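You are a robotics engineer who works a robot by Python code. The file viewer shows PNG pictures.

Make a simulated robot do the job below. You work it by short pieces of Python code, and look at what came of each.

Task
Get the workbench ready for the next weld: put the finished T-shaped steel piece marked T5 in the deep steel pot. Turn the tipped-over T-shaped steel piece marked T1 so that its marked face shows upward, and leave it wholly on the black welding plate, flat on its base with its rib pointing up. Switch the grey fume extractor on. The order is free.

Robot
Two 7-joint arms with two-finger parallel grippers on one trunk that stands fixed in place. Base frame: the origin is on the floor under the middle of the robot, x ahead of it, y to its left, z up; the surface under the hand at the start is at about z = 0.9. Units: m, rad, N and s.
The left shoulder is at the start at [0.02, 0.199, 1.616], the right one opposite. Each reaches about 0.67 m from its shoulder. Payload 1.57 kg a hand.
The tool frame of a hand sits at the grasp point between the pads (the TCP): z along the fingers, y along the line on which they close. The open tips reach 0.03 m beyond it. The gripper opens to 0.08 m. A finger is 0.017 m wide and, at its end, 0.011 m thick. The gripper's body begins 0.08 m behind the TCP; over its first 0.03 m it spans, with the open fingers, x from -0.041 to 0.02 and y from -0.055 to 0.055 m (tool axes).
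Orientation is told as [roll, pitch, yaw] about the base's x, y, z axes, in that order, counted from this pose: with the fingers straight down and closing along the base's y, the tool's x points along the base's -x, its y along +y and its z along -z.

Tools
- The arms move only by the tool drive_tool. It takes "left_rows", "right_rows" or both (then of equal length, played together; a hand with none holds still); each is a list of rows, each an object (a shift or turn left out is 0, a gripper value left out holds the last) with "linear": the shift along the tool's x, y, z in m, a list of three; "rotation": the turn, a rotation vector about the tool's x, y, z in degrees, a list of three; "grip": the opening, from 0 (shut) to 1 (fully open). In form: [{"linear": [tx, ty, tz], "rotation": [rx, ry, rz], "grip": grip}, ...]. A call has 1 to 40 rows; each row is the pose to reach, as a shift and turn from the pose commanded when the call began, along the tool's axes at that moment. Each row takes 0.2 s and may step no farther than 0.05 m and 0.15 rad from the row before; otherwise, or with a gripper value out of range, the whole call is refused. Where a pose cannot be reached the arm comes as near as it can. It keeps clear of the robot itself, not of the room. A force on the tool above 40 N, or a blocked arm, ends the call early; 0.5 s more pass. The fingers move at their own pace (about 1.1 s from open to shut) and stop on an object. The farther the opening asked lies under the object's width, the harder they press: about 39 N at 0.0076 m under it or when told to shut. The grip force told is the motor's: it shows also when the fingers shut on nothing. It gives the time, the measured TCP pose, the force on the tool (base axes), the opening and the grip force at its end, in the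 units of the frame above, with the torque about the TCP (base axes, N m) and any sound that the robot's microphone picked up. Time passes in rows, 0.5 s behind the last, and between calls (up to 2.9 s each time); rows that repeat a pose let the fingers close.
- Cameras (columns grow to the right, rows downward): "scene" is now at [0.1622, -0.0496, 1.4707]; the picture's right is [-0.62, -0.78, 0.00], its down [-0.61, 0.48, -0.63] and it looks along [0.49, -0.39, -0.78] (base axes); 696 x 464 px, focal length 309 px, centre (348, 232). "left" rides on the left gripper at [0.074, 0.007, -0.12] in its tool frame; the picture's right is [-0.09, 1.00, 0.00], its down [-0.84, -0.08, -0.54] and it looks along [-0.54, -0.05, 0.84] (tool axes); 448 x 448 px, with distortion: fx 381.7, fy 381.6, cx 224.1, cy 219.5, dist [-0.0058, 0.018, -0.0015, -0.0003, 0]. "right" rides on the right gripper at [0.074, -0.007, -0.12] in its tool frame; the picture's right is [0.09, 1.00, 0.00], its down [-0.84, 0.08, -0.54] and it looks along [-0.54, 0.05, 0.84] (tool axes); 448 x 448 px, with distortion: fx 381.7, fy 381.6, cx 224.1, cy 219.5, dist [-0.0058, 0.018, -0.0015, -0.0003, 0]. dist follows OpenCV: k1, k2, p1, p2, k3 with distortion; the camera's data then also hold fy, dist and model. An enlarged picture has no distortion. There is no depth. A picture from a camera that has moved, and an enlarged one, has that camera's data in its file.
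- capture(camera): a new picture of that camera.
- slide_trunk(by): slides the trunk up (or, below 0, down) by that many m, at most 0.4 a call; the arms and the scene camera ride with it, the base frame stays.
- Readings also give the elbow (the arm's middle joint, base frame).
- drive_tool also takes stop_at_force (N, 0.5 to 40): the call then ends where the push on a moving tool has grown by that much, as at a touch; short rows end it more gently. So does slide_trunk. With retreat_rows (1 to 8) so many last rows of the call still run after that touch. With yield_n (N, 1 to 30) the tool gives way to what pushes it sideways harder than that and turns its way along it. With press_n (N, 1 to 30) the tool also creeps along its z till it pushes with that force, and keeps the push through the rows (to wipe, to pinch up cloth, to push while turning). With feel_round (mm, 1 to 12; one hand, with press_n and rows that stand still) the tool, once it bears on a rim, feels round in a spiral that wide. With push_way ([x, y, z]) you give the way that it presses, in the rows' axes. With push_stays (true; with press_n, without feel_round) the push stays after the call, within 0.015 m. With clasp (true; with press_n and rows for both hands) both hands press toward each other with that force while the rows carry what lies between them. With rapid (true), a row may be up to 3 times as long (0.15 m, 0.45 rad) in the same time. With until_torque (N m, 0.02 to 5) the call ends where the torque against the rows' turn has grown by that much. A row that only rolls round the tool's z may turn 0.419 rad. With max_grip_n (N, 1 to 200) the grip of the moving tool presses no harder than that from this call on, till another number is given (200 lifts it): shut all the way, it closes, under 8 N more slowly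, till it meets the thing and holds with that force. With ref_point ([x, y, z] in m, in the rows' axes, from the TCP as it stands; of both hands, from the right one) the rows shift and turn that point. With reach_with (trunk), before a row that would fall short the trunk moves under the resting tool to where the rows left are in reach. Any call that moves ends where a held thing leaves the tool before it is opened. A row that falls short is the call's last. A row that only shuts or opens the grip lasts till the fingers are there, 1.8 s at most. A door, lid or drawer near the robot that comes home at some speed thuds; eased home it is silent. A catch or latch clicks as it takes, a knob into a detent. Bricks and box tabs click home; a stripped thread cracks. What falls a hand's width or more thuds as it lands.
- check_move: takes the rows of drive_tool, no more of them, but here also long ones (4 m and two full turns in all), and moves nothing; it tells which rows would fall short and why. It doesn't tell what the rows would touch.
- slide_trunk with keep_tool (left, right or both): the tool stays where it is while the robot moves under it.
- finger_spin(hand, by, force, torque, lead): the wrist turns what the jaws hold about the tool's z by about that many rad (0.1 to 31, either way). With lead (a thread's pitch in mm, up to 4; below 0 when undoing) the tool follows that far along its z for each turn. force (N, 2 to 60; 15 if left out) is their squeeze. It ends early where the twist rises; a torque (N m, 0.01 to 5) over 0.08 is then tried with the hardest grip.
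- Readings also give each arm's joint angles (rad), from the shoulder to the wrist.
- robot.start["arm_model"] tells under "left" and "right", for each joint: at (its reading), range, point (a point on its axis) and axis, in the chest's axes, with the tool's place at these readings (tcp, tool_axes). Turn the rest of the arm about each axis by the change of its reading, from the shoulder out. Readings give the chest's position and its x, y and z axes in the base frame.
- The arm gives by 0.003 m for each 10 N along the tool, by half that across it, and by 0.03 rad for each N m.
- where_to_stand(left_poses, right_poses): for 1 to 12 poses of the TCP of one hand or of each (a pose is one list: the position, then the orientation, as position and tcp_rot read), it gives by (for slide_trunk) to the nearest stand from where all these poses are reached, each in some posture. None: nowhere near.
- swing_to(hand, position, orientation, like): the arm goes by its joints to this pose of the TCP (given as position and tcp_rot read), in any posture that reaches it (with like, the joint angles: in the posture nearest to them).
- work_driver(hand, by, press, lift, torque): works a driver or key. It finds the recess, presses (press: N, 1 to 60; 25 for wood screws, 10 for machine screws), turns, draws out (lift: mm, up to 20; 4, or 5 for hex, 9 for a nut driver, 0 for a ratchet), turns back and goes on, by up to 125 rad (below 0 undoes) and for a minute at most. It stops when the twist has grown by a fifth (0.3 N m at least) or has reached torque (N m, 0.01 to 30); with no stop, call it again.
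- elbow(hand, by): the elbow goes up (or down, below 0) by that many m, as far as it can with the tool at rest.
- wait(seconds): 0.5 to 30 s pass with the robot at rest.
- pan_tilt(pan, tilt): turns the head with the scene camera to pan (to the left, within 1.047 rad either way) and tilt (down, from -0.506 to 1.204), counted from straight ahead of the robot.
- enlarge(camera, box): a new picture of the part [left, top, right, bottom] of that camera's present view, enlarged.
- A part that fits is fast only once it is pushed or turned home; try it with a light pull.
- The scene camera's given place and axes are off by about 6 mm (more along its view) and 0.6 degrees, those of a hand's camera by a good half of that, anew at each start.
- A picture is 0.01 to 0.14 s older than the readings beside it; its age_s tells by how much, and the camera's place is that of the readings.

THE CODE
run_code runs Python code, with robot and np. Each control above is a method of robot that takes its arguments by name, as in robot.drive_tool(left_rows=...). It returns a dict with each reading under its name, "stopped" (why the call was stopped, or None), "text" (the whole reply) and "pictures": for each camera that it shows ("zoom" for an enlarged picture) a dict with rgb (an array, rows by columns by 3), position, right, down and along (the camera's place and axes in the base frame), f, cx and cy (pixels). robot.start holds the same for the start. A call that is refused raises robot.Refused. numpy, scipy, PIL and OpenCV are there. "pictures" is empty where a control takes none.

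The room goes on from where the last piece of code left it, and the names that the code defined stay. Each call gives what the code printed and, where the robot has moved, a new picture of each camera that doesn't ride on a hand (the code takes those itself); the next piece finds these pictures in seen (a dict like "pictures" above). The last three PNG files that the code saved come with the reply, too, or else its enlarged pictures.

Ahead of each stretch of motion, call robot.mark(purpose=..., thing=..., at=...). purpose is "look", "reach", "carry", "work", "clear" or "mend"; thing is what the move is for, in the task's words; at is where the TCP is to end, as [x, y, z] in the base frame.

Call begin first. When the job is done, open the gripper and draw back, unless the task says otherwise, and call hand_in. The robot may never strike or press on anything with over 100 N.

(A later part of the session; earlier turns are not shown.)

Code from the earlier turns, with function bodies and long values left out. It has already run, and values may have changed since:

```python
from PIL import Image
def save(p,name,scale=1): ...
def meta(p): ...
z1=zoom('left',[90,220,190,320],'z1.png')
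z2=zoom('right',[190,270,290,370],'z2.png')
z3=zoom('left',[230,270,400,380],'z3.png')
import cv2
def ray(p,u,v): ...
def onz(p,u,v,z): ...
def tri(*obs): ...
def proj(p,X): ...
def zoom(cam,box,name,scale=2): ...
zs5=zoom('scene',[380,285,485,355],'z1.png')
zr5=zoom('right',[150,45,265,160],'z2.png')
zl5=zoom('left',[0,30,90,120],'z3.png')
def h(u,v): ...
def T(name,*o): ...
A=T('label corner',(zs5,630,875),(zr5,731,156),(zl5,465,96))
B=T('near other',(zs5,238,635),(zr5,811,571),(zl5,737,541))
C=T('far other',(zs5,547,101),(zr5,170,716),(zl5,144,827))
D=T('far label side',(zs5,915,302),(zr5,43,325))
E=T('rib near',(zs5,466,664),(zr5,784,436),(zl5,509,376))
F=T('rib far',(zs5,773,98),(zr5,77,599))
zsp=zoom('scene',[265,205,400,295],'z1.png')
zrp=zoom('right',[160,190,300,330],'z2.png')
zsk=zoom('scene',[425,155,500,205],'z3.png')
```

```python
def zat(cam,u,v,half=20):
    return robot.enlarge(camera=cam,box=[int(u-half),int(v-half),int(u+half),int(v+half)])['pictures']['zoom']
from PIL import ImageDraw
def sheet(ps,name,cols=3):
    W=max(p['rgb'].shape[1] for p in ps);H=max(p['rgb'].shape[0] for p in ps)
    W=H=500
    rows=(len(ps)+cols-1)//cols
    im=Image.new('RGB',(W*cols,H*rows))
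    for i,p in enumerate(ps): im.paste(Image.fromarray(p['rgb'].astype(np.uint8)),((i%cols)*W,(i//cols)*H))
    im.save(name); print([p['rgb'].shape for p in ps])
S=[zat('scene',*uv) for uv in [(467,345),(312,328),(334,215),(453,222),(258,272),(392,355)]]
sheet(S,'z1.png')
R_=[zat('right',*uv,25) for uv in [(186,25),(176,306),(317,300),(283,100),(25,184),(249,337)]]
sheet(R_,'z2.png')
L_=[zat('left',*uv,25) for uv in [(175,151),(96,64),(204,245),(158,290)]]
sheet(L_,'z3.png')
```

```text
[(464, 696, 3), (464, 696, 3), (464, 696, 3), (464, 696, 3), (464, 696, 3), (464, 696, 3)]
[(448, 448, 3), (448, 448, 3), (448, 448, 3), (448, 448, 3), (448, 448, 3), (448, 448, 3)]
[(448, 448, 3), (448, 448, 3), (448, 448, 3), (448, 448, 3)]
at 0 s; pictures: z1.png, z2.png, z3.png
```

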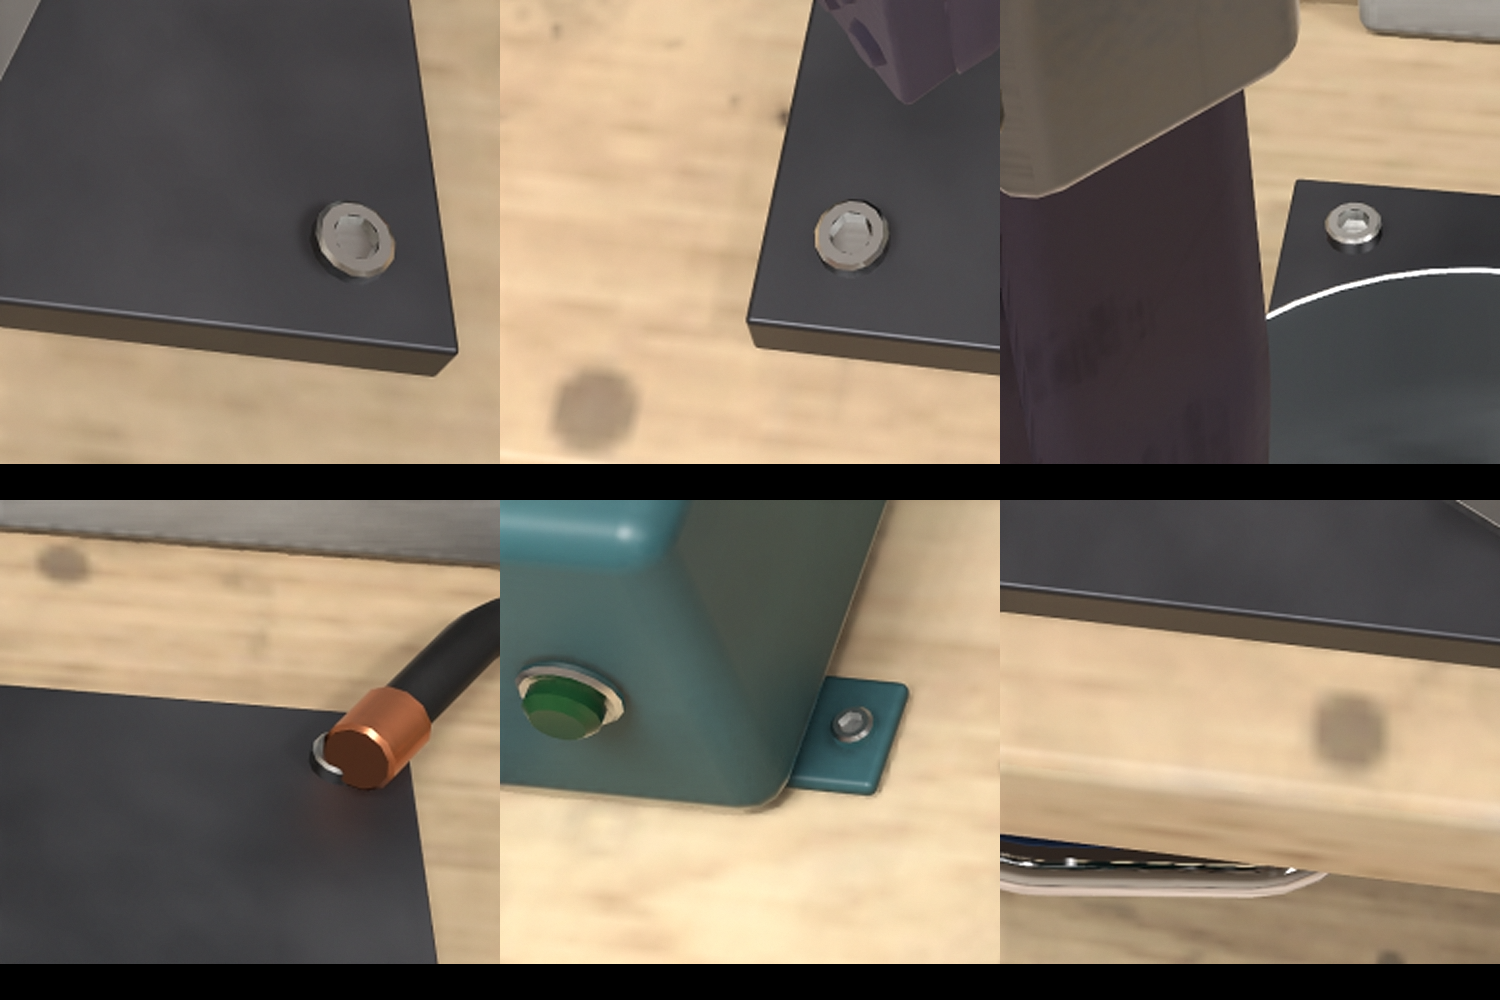

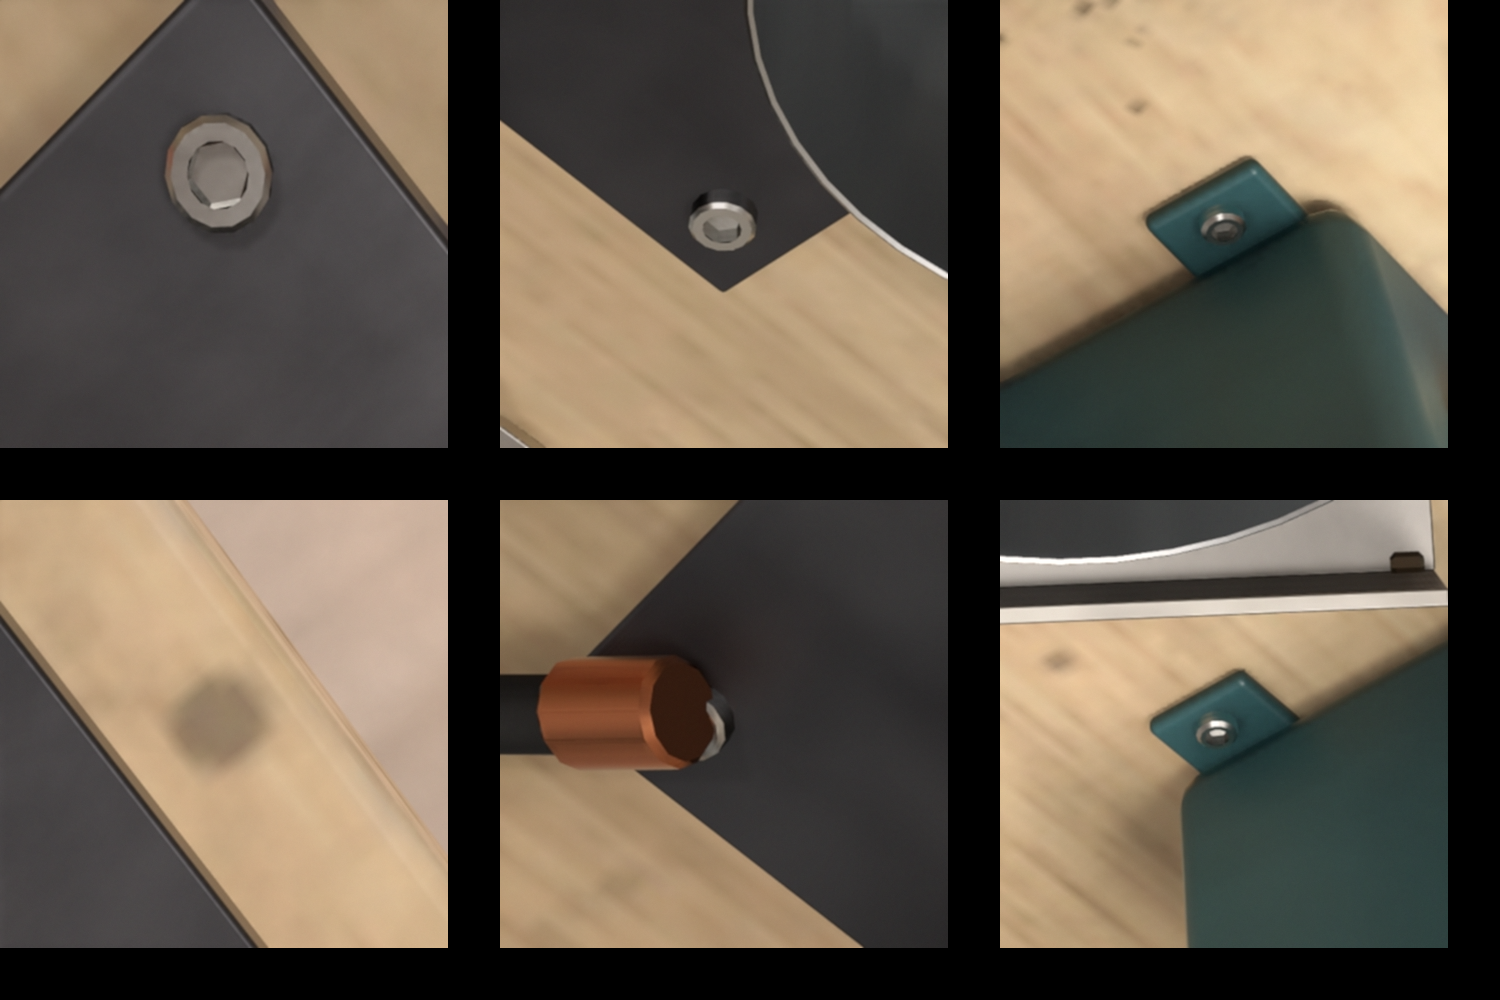

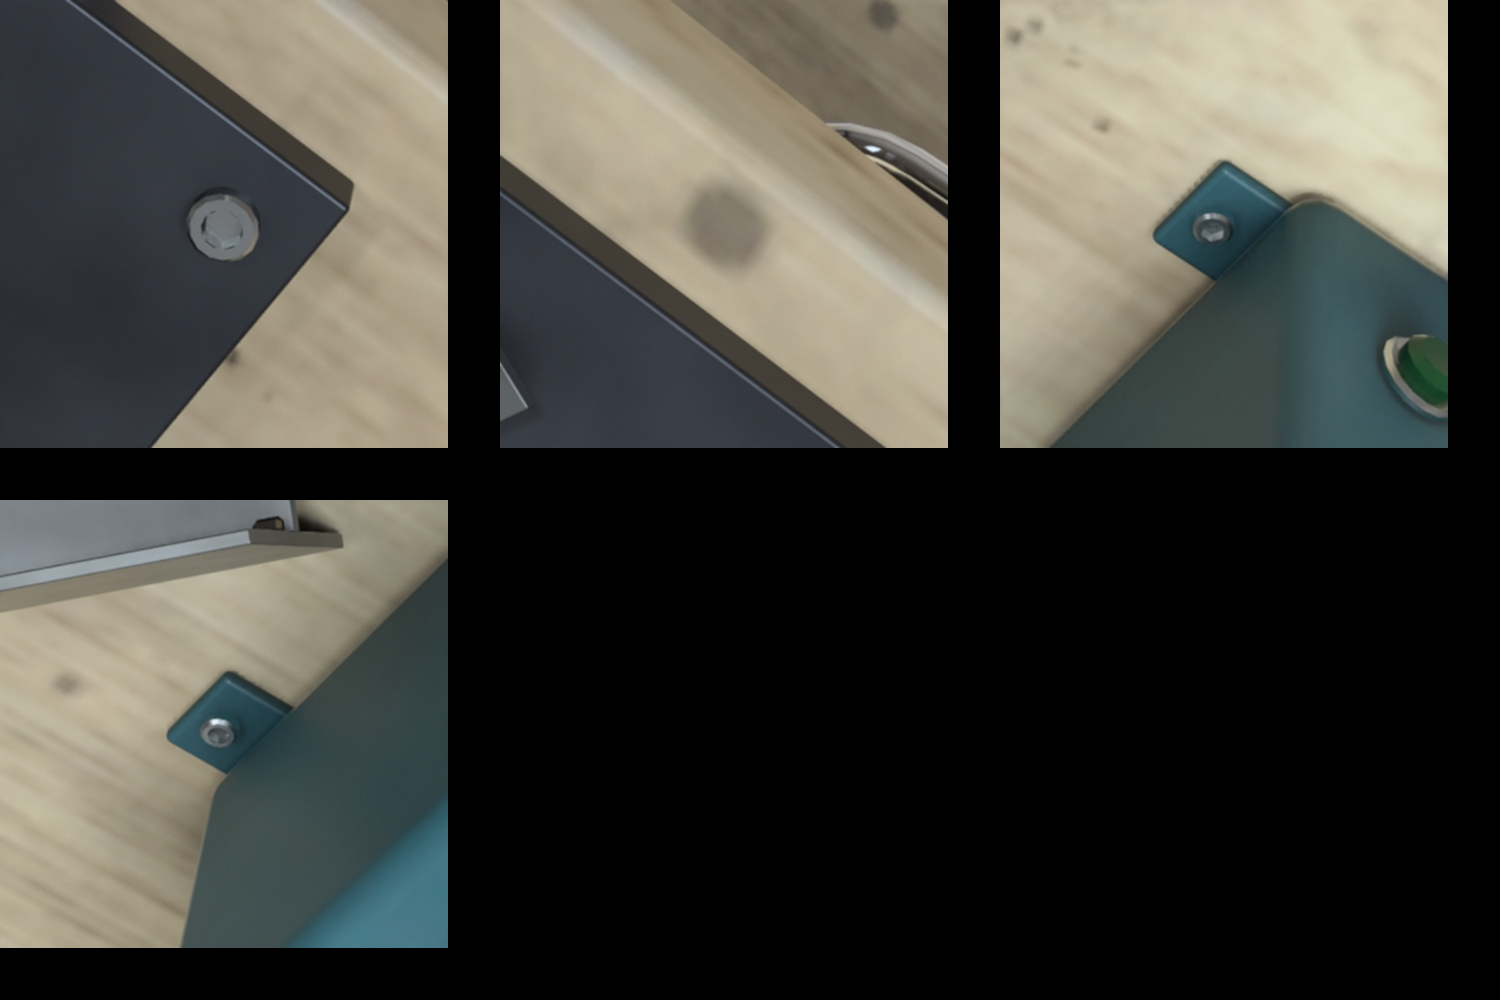

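```python
from scipy.spatial.transform import Rotation as Rot
from scipy.optimize import least_squares
OBS={}
def ob(name,cam,p,u,v,s=1):
    if s!=1: u,v=(u+0.5)/s-0.5,(v+0.5)/s-0.5
    OBS.setdefault(name,[]).append((cam,p,u,v))
for n,o in dict(A=[(zs5,630,875),(zr5,731,156),(zl5,465,96)],B=[(zs5,238,635),(zr5,811,571),(zl5,737,541)],C=[(zs5,547,101),(zr5,170,716),(zl5,144,827)],D=[(zs5,915,302),(zr5,43,325)],E=[(zs5,466,664),(zr5,784,436),(zl5,509,376)],F=[(zs5,773,98),(zr5,77,599)]).items():
    for c,(p,u,v) in zip(['scene','right','left'],o): ob('T5'+n,c,p,u,v,2)
ob('boltNR','scene',S[0],355,238);ob('boltNR','right',R_[0],218,173)
ob('boltNL','scene',S[1],351,234);ob('boltNL','left',L_[0],222,228)
ob('cornNL','scene',S[1],248,319);ob('cornNL','left',L_[0],348,209)
ob('cornNLb','scene',S[1],255,347);ob('cornNLb','left',L_[0],353,184)
ob('boltFL','scene',S[2],353,222);ob('boltFL','right',R_[1],222,228)
ob('cornFL','scene',S[2],296,180);ob('cornFL','right',R_[1],223,292)
ob('tab1','scene',S[4],352,223);ob('tab1','right',R_[2],223,229);ob('tab1','left',L_[2],212,230)
ob('spot','scene',S[5],349,231);ob('spot','right',R_[3],218,222);ob('spot','left',L_[1],226,226)
ob('tab2','right',R_[5],217,233);ob('tab2','left',L_[3],218,234)
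ob('spot2','right',R_[5],58,161);ob('spot2','left',L_[3],66,184)
ob('nozzle','scene',S[3],356,257);ob('nozzle','right',R_[4],182,214)
ob('T1tip','scene',zsp,207,491,2);ob('T1tip','left',z1,328,139)
ob('T1top','scene',zsp,157,361,2);ob('T1top','left',L_[3],250,37);ob('T1top','right',z2,375,236.5)
ob('T1bot','scene',zsp,84,385,2);ob('T1bot','left',L_[3],342,41)
CAL={c:np.zeros(6) for c in['scene','left','right']}
def cal(p,cam,C=None):
    c=(C or CAL)[cam]
    M=np.stack([p['right'],p['down'],p['along']],1)
    U,_,Vt=np.linalg.svd(M);M=U@Vt
    q=dict(p);M2=M@Rot.from_rotvec(c[3:]).as_matrix()
    q['position']=np.array(p['position'])+M@c[:3]
    q['right'],q['down'],q['along']=M2.T
    return q
LEVEL=[['T5A','T5B','T5C','T5D'],['T5E','T5F'],['boltNR','boltNL','boltFL'],['cornNL','cornFL'],['tab1','tab2'],['spot','spot2','cornNLb']]
ZPRI={}
def BA(extra=None):
    names=[n for n in OBS if len(OBS[n])>1]
    X0=np.array([tri(*[(cal(p,c),u,v) for c,p,u,v in OBS[n]])[0] for n in names])
    def f(x):
        C={c:x[6*i:6*i+6] for i,c in enumerate(['scene','left','right'])}
        X=dict(zip(names,x[18:].reshape(-1,3)))
        r=[]
        for n in names:
            for c,p,u,v in OBS[n]:
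                q=cal(p,c,C); r+=list((proj(q,X[n])[0]-[u,v])/q['f']/0.0008)
        r+=list(C['scene'][:3]/[0.0035,0.0035,0.006])+list(C['scene'][3:]/0.007)
        for c in['left','right']: r+=list(C[c][:3]/[0.002,0.002,0.003])+list(C[c][3:]/0.004)
        for g in LEVEL:
            z=np.array([X[n][2] for n in g if n in X]); r+=list((z-z.mean())/0.0004)
        for n,(z,s) in ZPRI.items(): r.append((X[n][2]-z)/s)
        if extra: r+=list(extra(X,C))
        return np.array(r)
    s=least_squares(f,np.r_[np.concatenate([CAL[c] for c in['scene','left','right']]),X0.ravel()],x_scale=0.001)
    for i,c in enumerate(['scene','left','right']): CAL[c]=s.x[6*i:6*i+6]
    print('cost',s.cost,CAL)
    return dict(zip(names,s.x[18:].reshape(-1,3)))
X=BA()
for n in X: print(n,X[n])
print(np.linalg.norm(X['T5A']-X['T5B']),np.linalg.norm(X['T5C']-X['T5B']))
```

```text
cost 8.213946401298475 {'scene': array([ 0.001 ,  0.0006, -0.0113, -0.002 , -0.0094, -0.0007]), 'left': array([-0.0008, -0.0002, -0.0018,  0.0035, -0.0018, -0.003 ]), 'right': array([ 0.0003,  0.0006,  0.0047,  0.0015, -0.0032,  0.004 ])}
T5A [ 0.2111 -0.2628  0.9211]
T5B [ 0.267  -0.2445  0.9212]
T5C [ 0.2975 -0.3378  0.9212]
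T5D [ 0.2418 -0.3563  0.9212]
T5E [ 0.2394 -0.2539  0.9528]
T5F [ 0.2698 -0.3471  0.9527]
boltNR [ 0.1735 -0.3259  0.922 ]
boltNL [ 0.3714 -0.126   0.922 ]
cornNL [ 0.3714 -0.1058  0.9184]
cornNLb [ 0.3714 -0.1056  0.9071]
boltFL [ 0.5744 -0.3271  0.9221]
cornFL [ 0.5943 -0.3268  0.9185]
tab1 [ 0.5497 -0.1064  0.914 ]
spot [ 0.247  -0.2133  0.9071]
tab2 [ 0.6473 -0.2032  0.914 ]
spot2 [ 0.6373 -0.2347  0.9071]
nozzle [ 0.3712 -0.5225  0.9288]
T1tip [ 0.5641 -0.179   0.9027]
T1top [ 0.5651 -0.1766  0.9514]
T1bot [ 0.6075 -0.1721  0.9022]
0.05876038421385669 0.09812696615433349
at 0 s; pictures: none, as the robot has not moved
```

```python
ZPRI['spot']=(0.900,0.002)
def extra(X,C): return [(X['T1tip'][2]-X['spot'][2]-0.002)/0.001,(X['T1bot'][2]-X['spot'][2]-0.001)/0.001]
X=BA(extra)
for n in X: print(n,X[n])
print(np.linalg.norm(X['T5A']-X['T5B']),np.linalg.norm(X['T5C']-X['T5B']))
rimS=[(640,179),(820,136),(1000,179),(1100,262),(1153,400),(1128,512),(1040,606),(940,659),(800,680),(690,664)]
rimR=[(455,319),(300,349),(216,398),(150,478),(122,580),(150,680),(230,765),(330,807),(450,823),(600,802),(715,735),(789,570),(760,470),(690,392),(570,335)]
botS=[(820,897),(700,880),(950,872),(1050,802)]
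botR=[(455,82),(340,104),(240,168),(580,109),(670,172)]
flS=[(830,420),(700,447),(960,449),(1060,530)]
flR=[(455,520),(330,495),(240,432),(570,497),(660,436)]
def fitpot():
    def f(x):
        r=[]
        for p,c,pts,z,R in [(zsp,'scene',rimS,x[2],x[3]),(zrp,'right',rimR,x[2],x[3]),(zsp,'scene',botS,X['cornFL'][2],x[4]),(zrp,'right',botR,X['cornFL'][2],x[4]),(zsp,'scene',flS,x[5],x[6]),(zrp,'right',flR,x[5],x[6])]:
            for u,v in pts:
                r.append(np.linalg.norm(onz(cal(p,c),*h(u,v),z)[:2]-x[:2])-R)
        return r
    s=least_squares(f,[0.475,-0.25,1.01,0.066,0.066,0.915,0.064]);print(s.x,np.abs(s.fun).max());return s.x
pot=fitpot()
zlb=zoom('left',[140,225,280,365],'z1.png')
zrb=zoom('right',[235,280,395,410],'z2.png')
zse=zoom('scene',[310,45,550,225],'z3.png')
```

```text
cost 8.862276240073248 {'scene': array([ 0.0001,  0.0009, -0.012 , -0.0018, -0.0098, -0.0007]), 'left': array([-0.    , -0.0002, -0.0017,  0.0031, -0.0008, -0.0026]), 'right': array([-0.0008,  0.    ,  0.0055,  0.0016, -0.0042,  0.0037])}
T5A [ 0.2121 -0.264   0.915 ]
T5B [ 0.2686 -0.2455  0.9151]
T5C [ 0.2995 -0.3399  0.9151]
T5D [ 0.2431 -0.3586  0.9151]
T5E [ 0.2406 -0.255   0.9472]
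T5F [ 0.2715 -0.3493  0.9471]
boltNR [ 0.174  -0.3279  0.9159]
boltNL [ 0.3742 -0.1256  0.9159]
cornNL [ 0.3742 -0.1052  0.9121]
cornNLb [ 0.3742 -0.1051  0.9007]
boltFL [ 0.5797 -0.3292  0.9159]
cornFL [ 0.5999 -0.3289  0.9121]
tab1 [ 0.5548 -0.1059  0.9076]
spot [ 0.2484 -0.214   0.9006]
tab2 [ 0.6536 -0.2038  0.9075]
spot2 [ 0.6434 -0.2356  0.9007]
nozzle [ 0.3743 -0.5271  0.9224]
T1tip [ 0.5646 -0.1777  0.9026]
T1top [ 0.5702 -0.1769  0.9456]
T1bot [ 0.6085 -0.1709  0.9016]
0.059432442683563735 0.09926144321102844
[ 0.4432 -0.2556  1.0029  0.0631  0.0583  0.9143  0.0579] 0.0010506713435500803
at 0 s; pictures: z1.png, z2.png, z3.png
```

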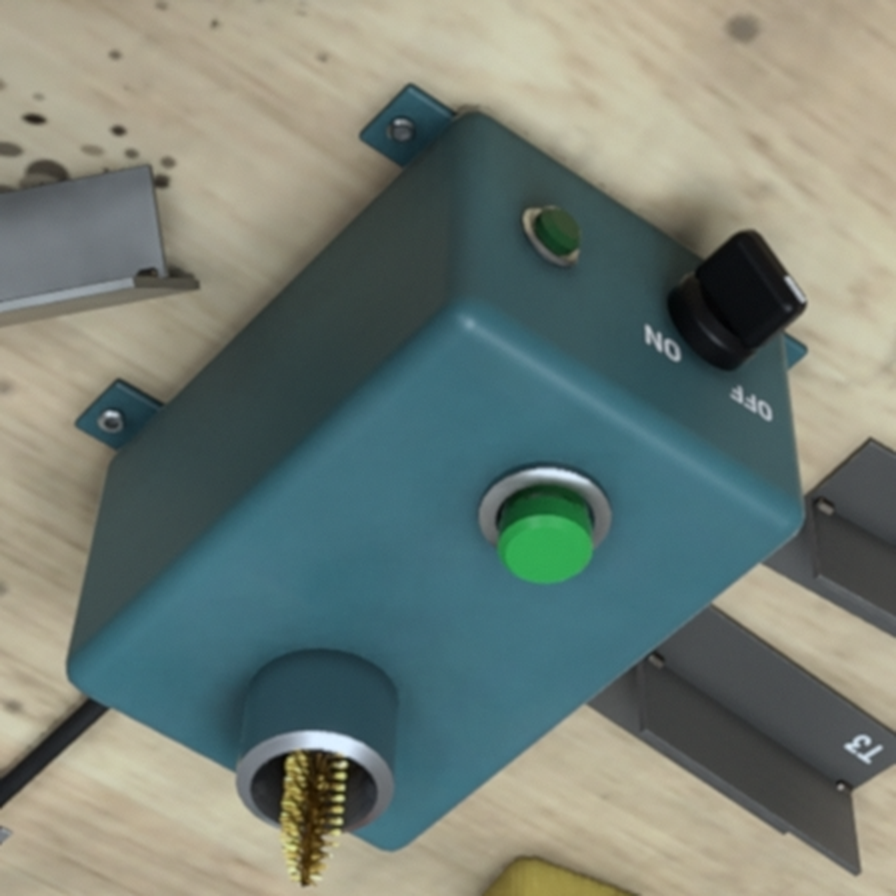

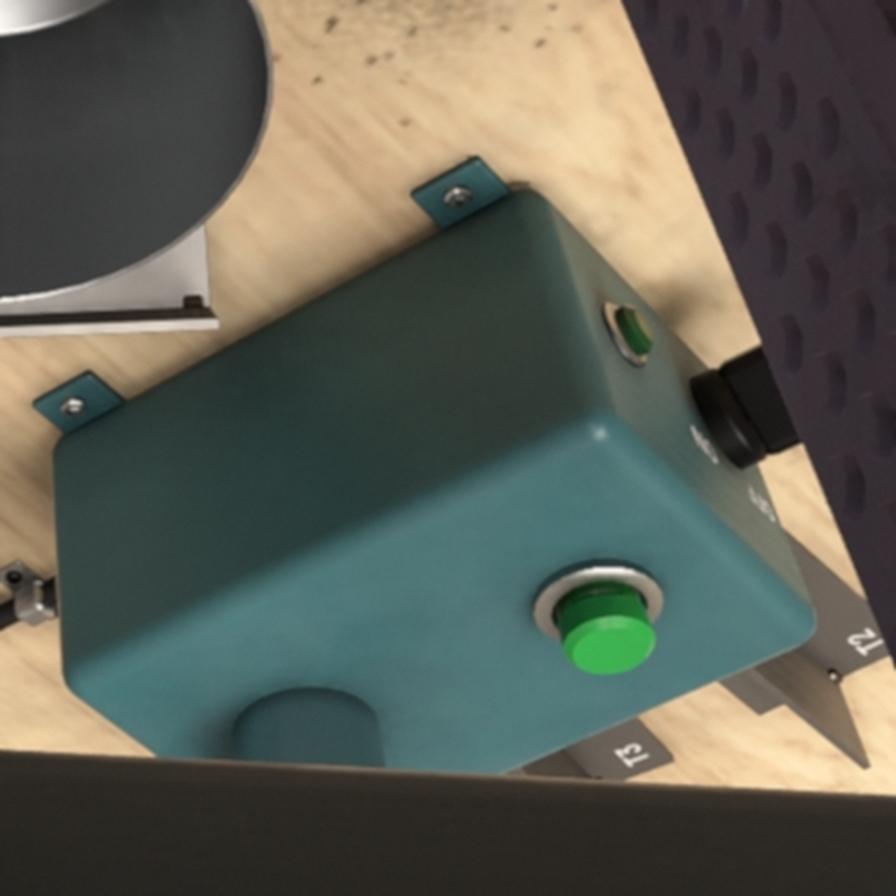

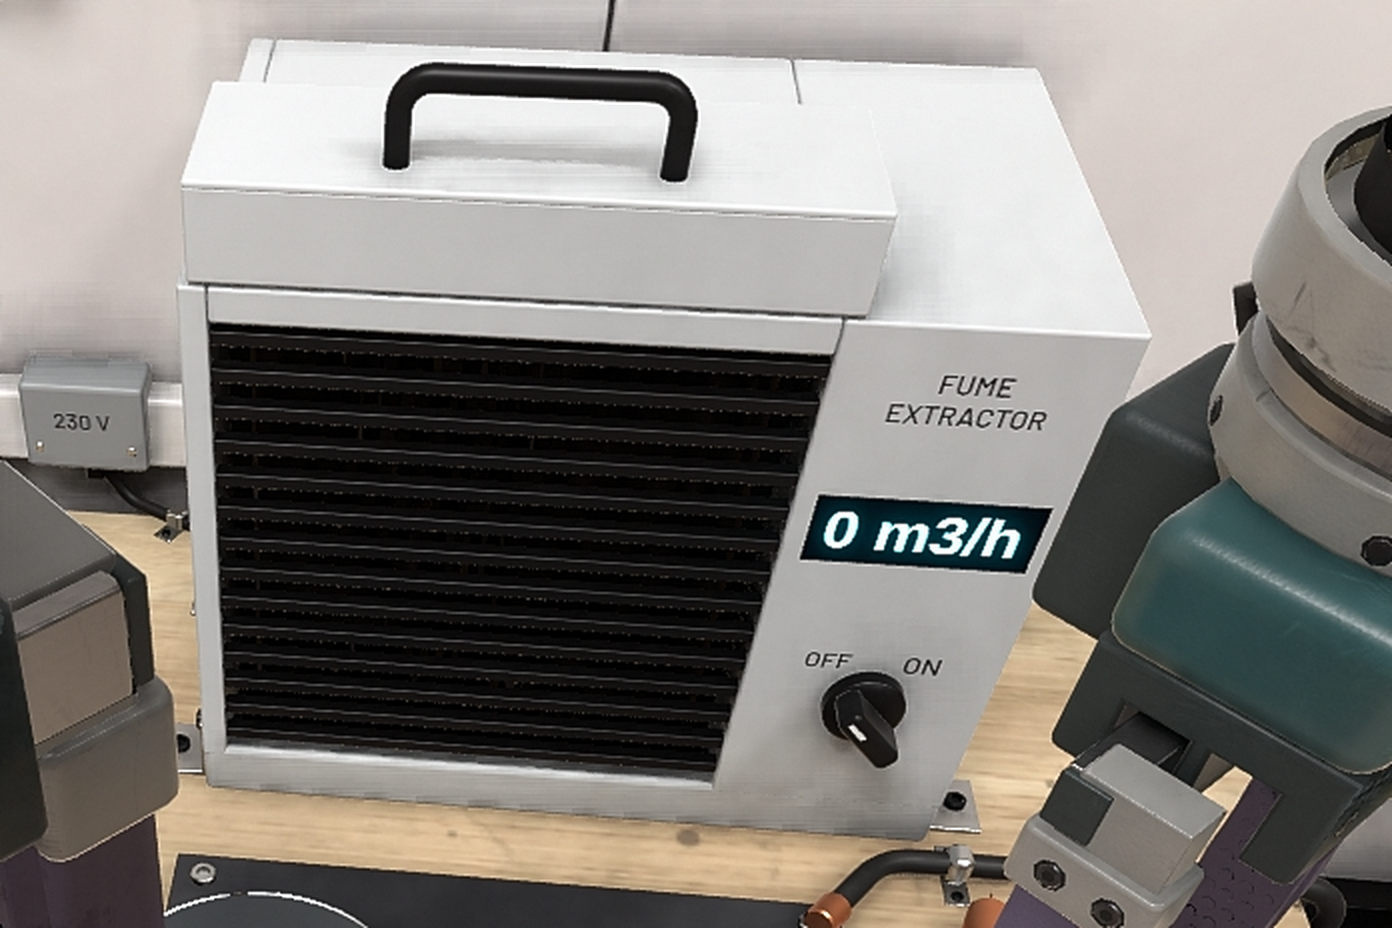

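```python
def TC(name,*o):
    x,e=tri(*[(cal(p,c),*h(u,v)) for c,p,u,v in o]); print(name,x,e); return x
btn=TC('button',('left',zlb,546,552),('right',zrb,608,646))
cor=TC('box corner',('left',zlb,468,318),('right',zrb,598,430))
for uv in [(70,672),(392,850),(803,520)]: print('box top',onz(cal(zlb,'left'),*h(*uv),cor[2]))
for uv in [(472,110),(110,462)]: print('box bot',onz(cal(zlb,'left'),*h(*uv),0.905))
print('T1 top ends',onz(cal(z2,'right'),375,236.5,0.9456),onz(cal(z2,'right'),86,247.5,0.9456))
print('T1 tip line',onz(cal(z1,'left'),328,139,0.902),onz(cal(z1,'left'),152,172,0.902))
q=cal(zse,'scene')
e1=onz(q,*h(208,786),0.9);e2=onz(q,*h(925,839),0.9);print(e1,e2,(e2-e1))
def onplane(p,u,v,P,n):
    o,d=ray(p,u,v);return o+d*((P-o)@n)/(d@n)
tv=(e2-e1)/np.linalg.norm(e2-e1);nrm=np.cross([0,0,1],tv);print(nrm)
for n_,uv in dict(tl=(179,287),tr=(1148,335),d1=(820,495),d2=(1050,508),d3=(1025,574),d4=(800,558)).items(): print(n_,onplane(q,*h(*uv),e1,nrm))
qk=cal(zsk,'scene')
for n_,uv,off in [('discL',(542,495),0),('discR',(846,462),0),('discT',(715,375),0),('OFF',(570,337),0),('ON',(907,360),0),('mark0',(651,572),.028),('mark1',(695,624),.028)]: print(n_,onplane(qk,*h(*uv),e1-off*nrm,nrm))

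AM=robot.start['arm_model']
def fk(side,q,pts=False):
    m=AM[side];R=np.eye(3);t=np.zeros(3);P=[]
    for i in range(7):
        p=np.array(m['point'][i]);a=np.array(m['axis'][i]);a=a/np.linalg.norm(a)
        P.append(R@p+t)
        Ri=Rot.from_rotvec(a*(q[i]-m['at'][i])).as_matrix()
        t=R@(p-Ri@p)+t;R=R@Ri
    pos=R@np.array(m['tcp'])+t;Rt=R@np.array(m['tool_axes']).T
    return (pos,Rt,np.array(P)) if pts else (pos,Rt)
R0=np.diag([-1.,1,-1])
def rpy2R(r): return Rot.from_euler('xyz',r).as_matrix()@R0
def R2rpy(R): return Rot.from_matrix(R@R0).as_euler('xyz')
def ik(side,pos,R,chestz,q0,w=0.002):
    m=AM[side];lo,hi=np.array(m['range']).T
    tgt=np.array(pos)-[0,0,chestz]
    def f(q):
        p,Rt=fk(side,q)
        return np.r_[p-tgt,0.2*Rot.from_matrix(Rt@R.T).as_rotvec(),w*(q-q0)]
    s=least_squares(f,np.clip(q0,lo+1e-3,hi-1e-3),bounds=(lo,hi))
    return s.x,np.linalg.norm(s.fun[:6])
print(fk('right',robot.start['right_joint angles']))
```

```text
button [ 0.6179 -0.0717  1.0046] [0.0001, 0.0001]
box corner [ 0.5555 -0.0857  0.9863] [0.0004, 0.0004]
box top [ 0.6716 -0.2068  0.9863]
box top [ 0.7535 -0.1279  0.9863]
box top [ 0.6308 -0.0056  0.9863]
box bot [ 0.5509 -0.0862  0.905 ]
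box bot [ 0.6718 -0.208   0.905 ]
T1 top ends [ 0.5704 -0.1769  0.9456] [ 0.5848 -0.2748  0.9456]
T1 tip line [ 0.5648 -0.1779  0.902 ] [ 0.5753 -0.2514  0.902 ]
[ 0.6382 -0.3746  0.9   ] [ 0.3866 -0.6313  0.9   ] [-0.2516 -0.2566  0.    ]
[ 0.714  -0.7001  0.    ]
tl [ 0.6386 -0.3742  1.1674]
tr [ 0.3879 -0.6299  1.1677]
d1 [ 0.4568 -0.5596  1.0925]
d2 [ 0.3932 -0.6244  1.0927]
d3 [ 0.3921 -0.6256  1.0604]
d4 [ 0.4571 -0.5594  1.0614]
discL [ 0.4367 -0.5802  0.9818]
discR [ 0.4119 -0.6054  0.9906]
discT [ 0.4257 -0.5914  1.0031]
OFF [ 0.4389 -0.5779  1.0076]
ON [ 0.4102 -0.6071  1.0075]
mark0 [ 0.4118 -0.5655  0.9949]
mark1 [ 0.4066 -0.5709  0.987 ]
(array([ 0.2027, -0.2838, -0.3815]), array([[-1.    , -0.0011,  0.0006],
       [-0.0011,  1.    , -0.0005],
       [-0.0006, -0.0005, -1.    ]]))
at 0 s; pictures: none, as the robot has not moved
```

```python
from scipy.spatial.transform import Slerp, RotationSpline
from scipy.interpolate import PchipInterpolator, CubicSpline
ST=dict(robot.start)
def upd(r,show=('right',)):
    for k,v in r.items():
        if k not in('pictures',): ST[k]=v
    print('t',r.get('time'),'stopped',r.get('stopped'),'chest',r.get('chest position'))
    for s in show: print(s,{k[len(s)+1:]:v for k,v in r.items() if k.startswith(s+'_')})
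    ex={k:v for k,v in r.items() if not k.startswith(('left_','right_')) and k not in('pictures','text','time','stopped','chest position','chest axes','head pan, tilt','trunk travel left (down, up)')}
    if ex: print(ex)
    return r
def cur(s): return np.array(ST[s+'_position']),rpy2R(ST[s+'_tcp_rot'])
def torows(s,poses,grips=None,base=None):
    p0,Rr=base or cur(s);rows=[]
    for i,(p,R) in enumerate(poses):
        row={'linear':[float(x) for x in Rr.T@(np.array(p)-p0)],'rotation':[float(x) for x in np.degrees(Rot.from_matrix(Rr.T@R).as_rotvec())]}
        if grips is not None and grips[i] is not None: row['grip']=float(grips[i])
        rows.append(row)
    return rows
def path(s,wps,n=None,v=0.04,w=0.13,start=None):
    W=[start or cur(s)]+[(np.array(p,float),R) for p,R in wps]
    P=np.array([p for p,R in W]);RR=Rot.from_matrix([R for p,R in W])
    d=[max(np.linalg.norm(P[i+1]-P[i])/v,(RR[i+1]*RR[i].inv()).magnitude()/w,1e-3) for i in range(len(W)-1)]
    t=np.r_[0,np.cumsum(d)]
    fp=PchipInterpolator(t,P);fr=Slerp(t,RR)
    tt=np.linspace(0,t[-1],600);pp=fp(tt);rr=fr(np.clip(tt,0,t[-1]))
    ds=np.maximum(np.linalg.norm(np.diff(pp,axis=0),axis=1)/v,(rr[1:]*rr[:-1].inv()).magnitude()/w)+1e-9
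    sarc=np.r_[0,np.cumsum(ds)]
    n=n or max(3,int(np.ceil(sarc[-1]+2)))
    prof=np.minimum(1,np.minimum(np.arange(n)+0.7,n-np.arange(n)-0.3)/2.2);u=np.cumsum(prof)/prof.sum()
    ti=np.clip(np.interp(u*sarc[-1],sarc,tt),0,t[-1])
    return [(fp(x),fr(x).as_matrix()) for x in ti]
def yawR(deg): return rpy2R([0,0,np.radians(deg)])
rib=X['T5F']-X['T5E'];yaw5=np.degrees(np.arctan2(rib[1],rib[0]));c5=(X['T5F']+X['T5E'])/2;print(yaw5,c5)
PR=path('right',[([c5[0],c5[1],1.2336],yawR(yaw5))])
PL=path('left',[([0.21,0.29,1.31],yawR(25))],n=len(PR))
print(len(PR))
print(robot.check_move(left_rows=torows('left',PL),right_rows=torows('right',PR))['text'])
q=np.array(ST['right_joint angles'])
for nm,p,R,cz in [('hover',[c5[0],c5[1],1.2336],yawR(yaw5),1.616),('grasp',[c5[0],c5[1],0.955],yawR(yaw5),1.40),('overpot',[0.443,-0.2556,1.065],yawR(yaw5),1.40)]:
    q,e=ik('right',p,R,cz,q);print(nm,q,e,fk('right',q,True)[2][3]+[0,0,cz])
```

```text
-71.88747853659487 [ 0.256  -0.3021  0.9471]
12
left hand would fall short: row 1, 2, 3, 4, 5, 6, 7, 8, 9, 10, 11, 12 (row 1: the arm would meet the robot's body; short by 0.01 m and 0.017 rad; another posture of the arm reaches the last pose; with reach_with the robot looks for a place from which the rows are in reach)
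hover [-0.042   0.6415 -0.0596  1.9035  0.6499 -1.7601  1.5021] 2.7394724975124993e-05 [ 0.0381 -0.3408  1.4225]
grasp [-0.0436  0.5727 -0.1413  1.6645  0.5589 -1.5306  1.4242] 1.0954826830936141e-05 [ 0.0371 -0.3254  1.1961]
overpot [ 0.9211  0.2665 -0.3323  0.7939  0.4246 -1.661   1.2949] 0.00012404439901145131 [ 0.2205 -0.2536  1.2788]
at 0 s; pictures: scene
```

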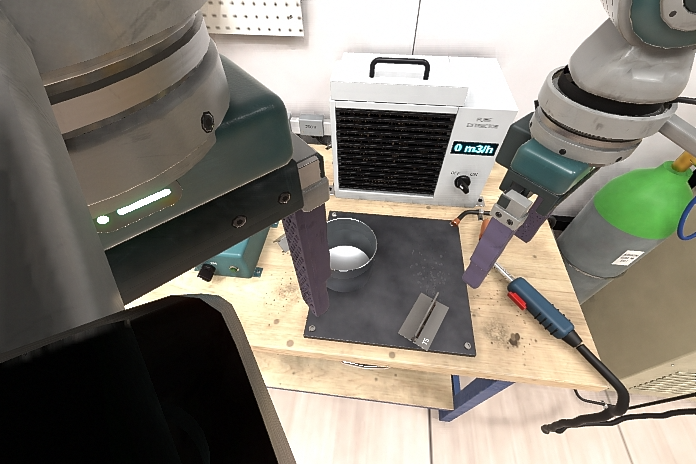

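```python
for wps in [[([0.29,0.03,1.30],yawR(0)),([0.24,0.29,1.28],yawR(10))],
            [([0.28,-0.02,1.29],yawR(0)),([0.28,0.12,1.28],yawR(0)),([0.22,0.29,1.28],yawR(0))],
            [([0.26,0.29,1.28],yawR(0))],
            [([0.22,0.29,1.25],yawR(0))]]:
    PL=path('left',wps,n=12)
    print(robot.check_move(left_rows=torows('left',PL),right_rows=torows('right',PR))['text'])
```

```text
every row is in reach
every row is in reach
left hand would fall short: row 1, 2, 3, 4, 5, 6, 7, 8, 9, 10, 11, 12 (row 1: the arm would meet the robot's body; short by 0.01 m and 0.0 rad; another posture of the arm reaches the last pose; with reach_with the robot looks for a place from which the rows are in reach)
left hand would fall short: row 1, 2, 3, 4, 5, 6, 7, 8, 9, 10, 11, 12 (row 1: the arm would meet the robot's body; short by 0.011 m and 0.0 rad; another posture of the arm reaches the last pose; with reach_with the robot looks for a place from which the rows are in reach)
at 0 s; pictures: scene
```

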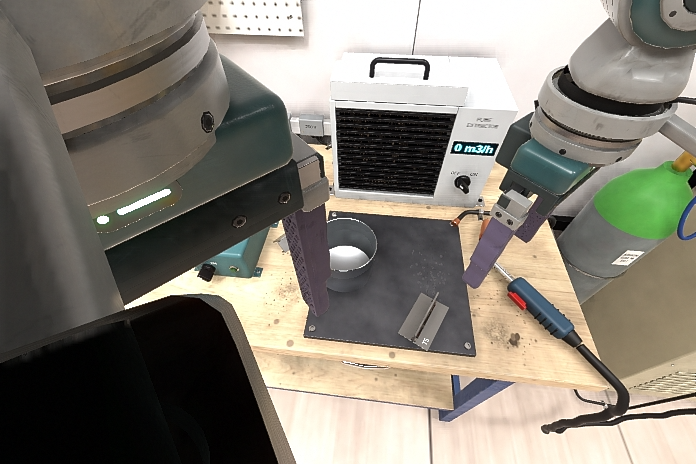

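```python
PL=path('left',[([0.29,0.03,1.30],yawR(0)),([0.23,0.28,1.30],yawR(5))],n=12)
LR=torows('left',PL);RR_=torows('right',PR,[0.45]*12)
print(robot.check_move(left_rows=LR,right_rows=RR_)['text'])
robot.mark(purpose='reach',thing='T-shaped steel piece marked T5',at=[float(c5[0]),float(c5[1]),0.956])
r=upd(robot.drive_tool(left_rows=LR,right_rows=RR_),('left','right'))
def snap(c,s=2):
    p=robot.capture(camera=c)['pictures'][c];save(p,c+'.png',s);return p
p1s=snap('scene');p1l=snap('left');p1r=snap('right')
```

```text
every row is in reach
t 2.9 stopped None chest [0.0003, -0.0004, 1.6161]
left {'position': [0.2292, 0.2799, 1.2988], 'tcp_rot': [-0.006, 0.0, 0.087], 'contact_force': [-0.7, 0.0, 1.1], 'moment': [0.03, 0.01, -0.02], 'gripper_width': 0.0802, 'grip_force': 0.1, 'joint angles': [0.747, 1.372, -1.187, 2.232, 1.185, -1.33, 0.963], 'elbow': [0.0792, 0.4297, 1.5693]}
right {'position': [0.2558, -0.3024, 1.2358], 'tcp_rot': [0.0, -0.001, -1.256], 'contact_force': [-0.3, 0.4, -0.2], 'moment': [0.0, 0.0, 0.05], 'gripper_width': 0.0354, 'grip_force': 0.0, 'joint angles': [-0.042, 0.653, -0.068, 1.909, 0.66, -1.756, 1.517], 'elbow': [0.0359, -0.3432, 1.4246]}
{"left joints allow a turn about the tool's z of": [4.014, -1.92], "right joints allow a turn about the tool's z of": [2.443, -4.887]}
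at 3 s; pictures: scene, scene.png, left.png, right.png
```

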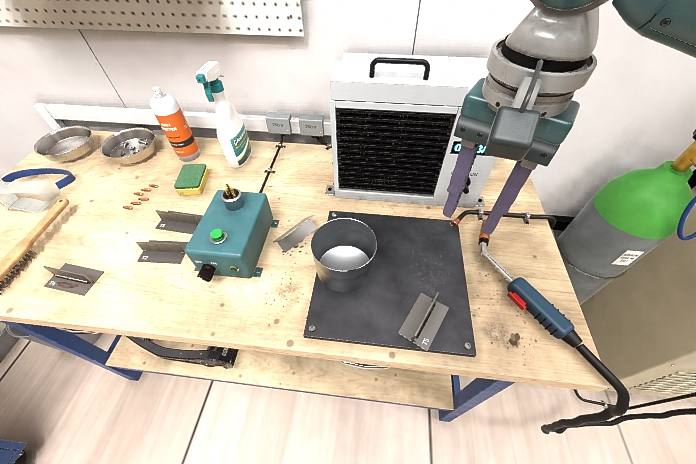

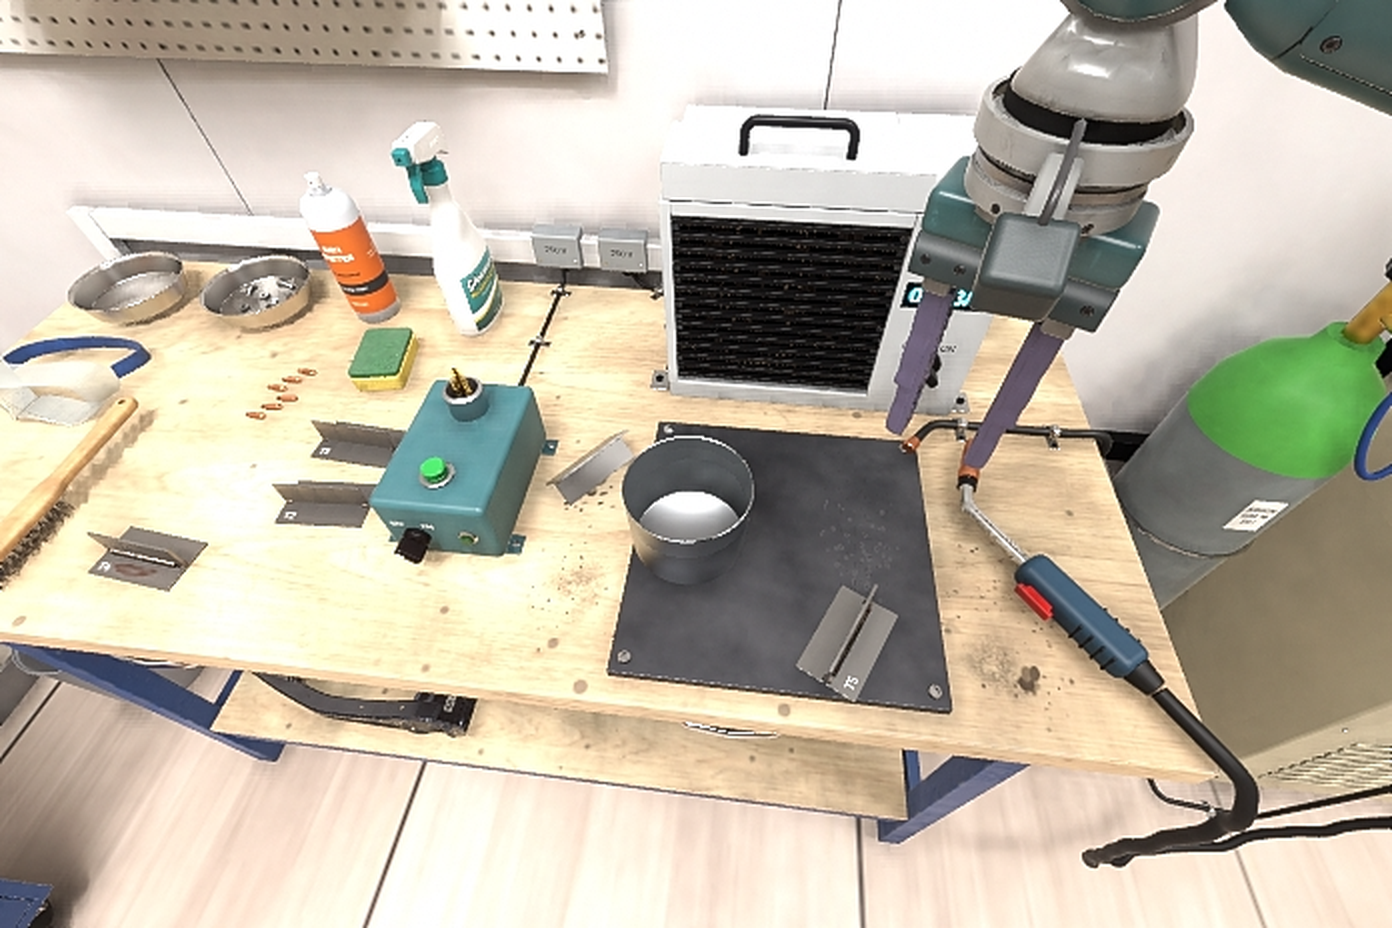

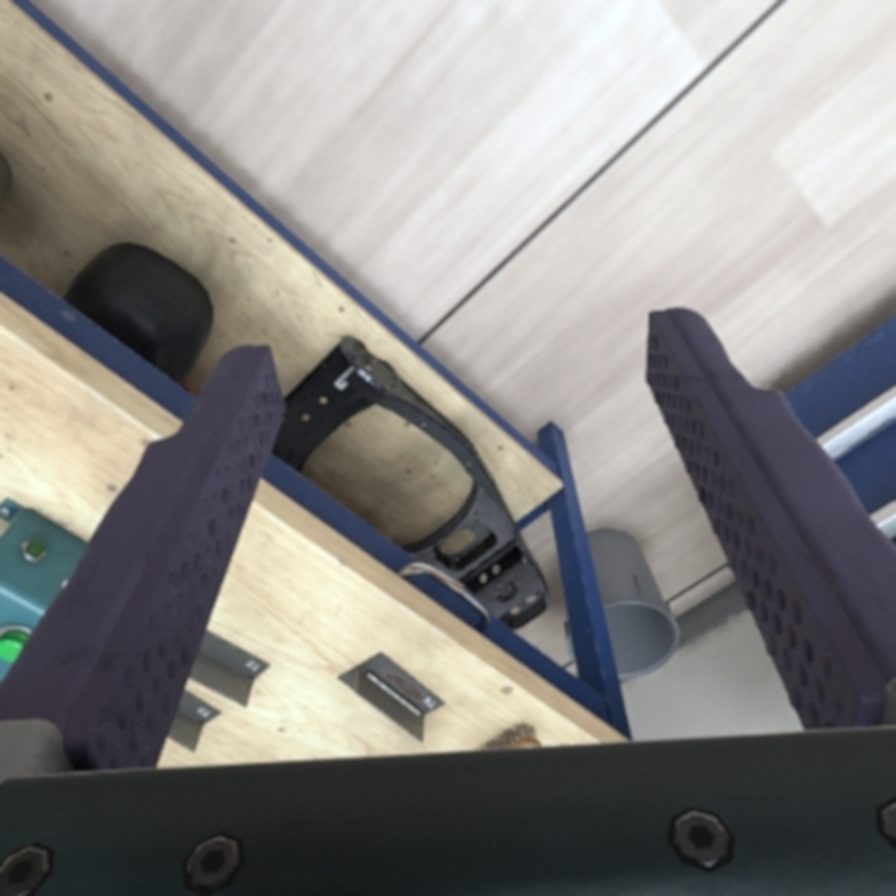

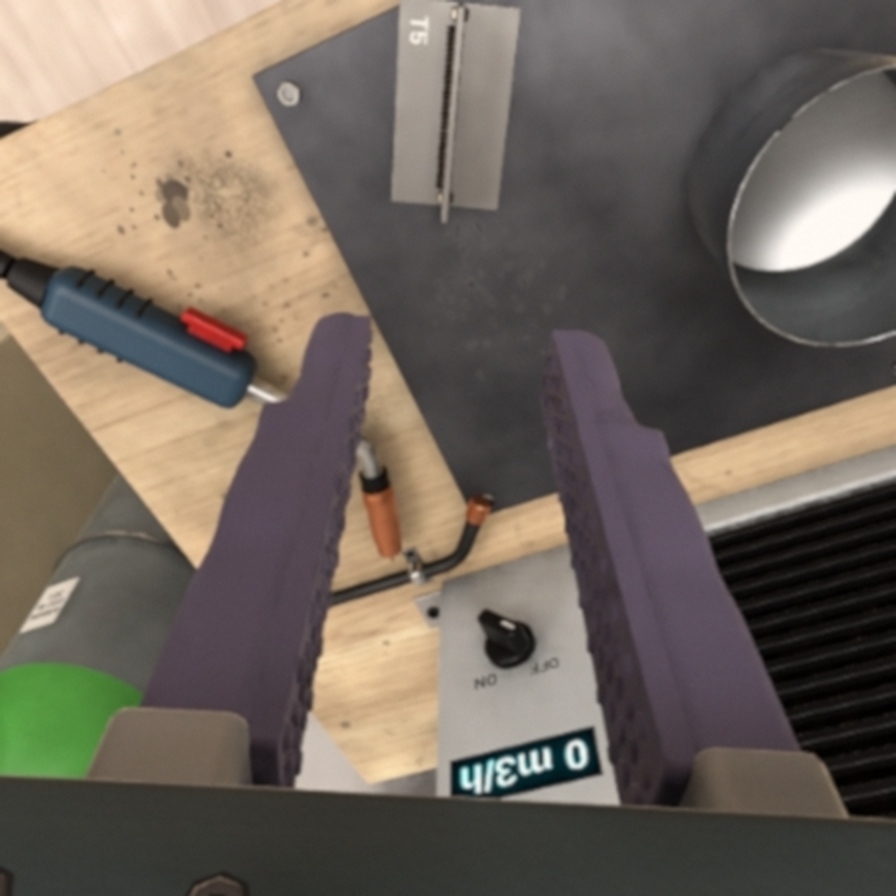

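```python
print('cabinet',onz(p1l,*h(790,392),0.05),onz(p1l,*h(895,320),0.05), onz(p1s,*h(52,885),0.8))
zr5b=zoom('right',[120,0,270,150],'z1.png')
zrk=zoom('right',[200,240,310,350],'z2.png')
zs1=zoom('scene',[262,205,334,253+4],'z3.png')
```

```text
cabinet [0.9195 0.9694 0.05  ] [0.7612 1.1336 0.05  ] [0.566  0.3713 0.8   ]
at 3 s; pictures: z1.png, z2.png, z3.png
```

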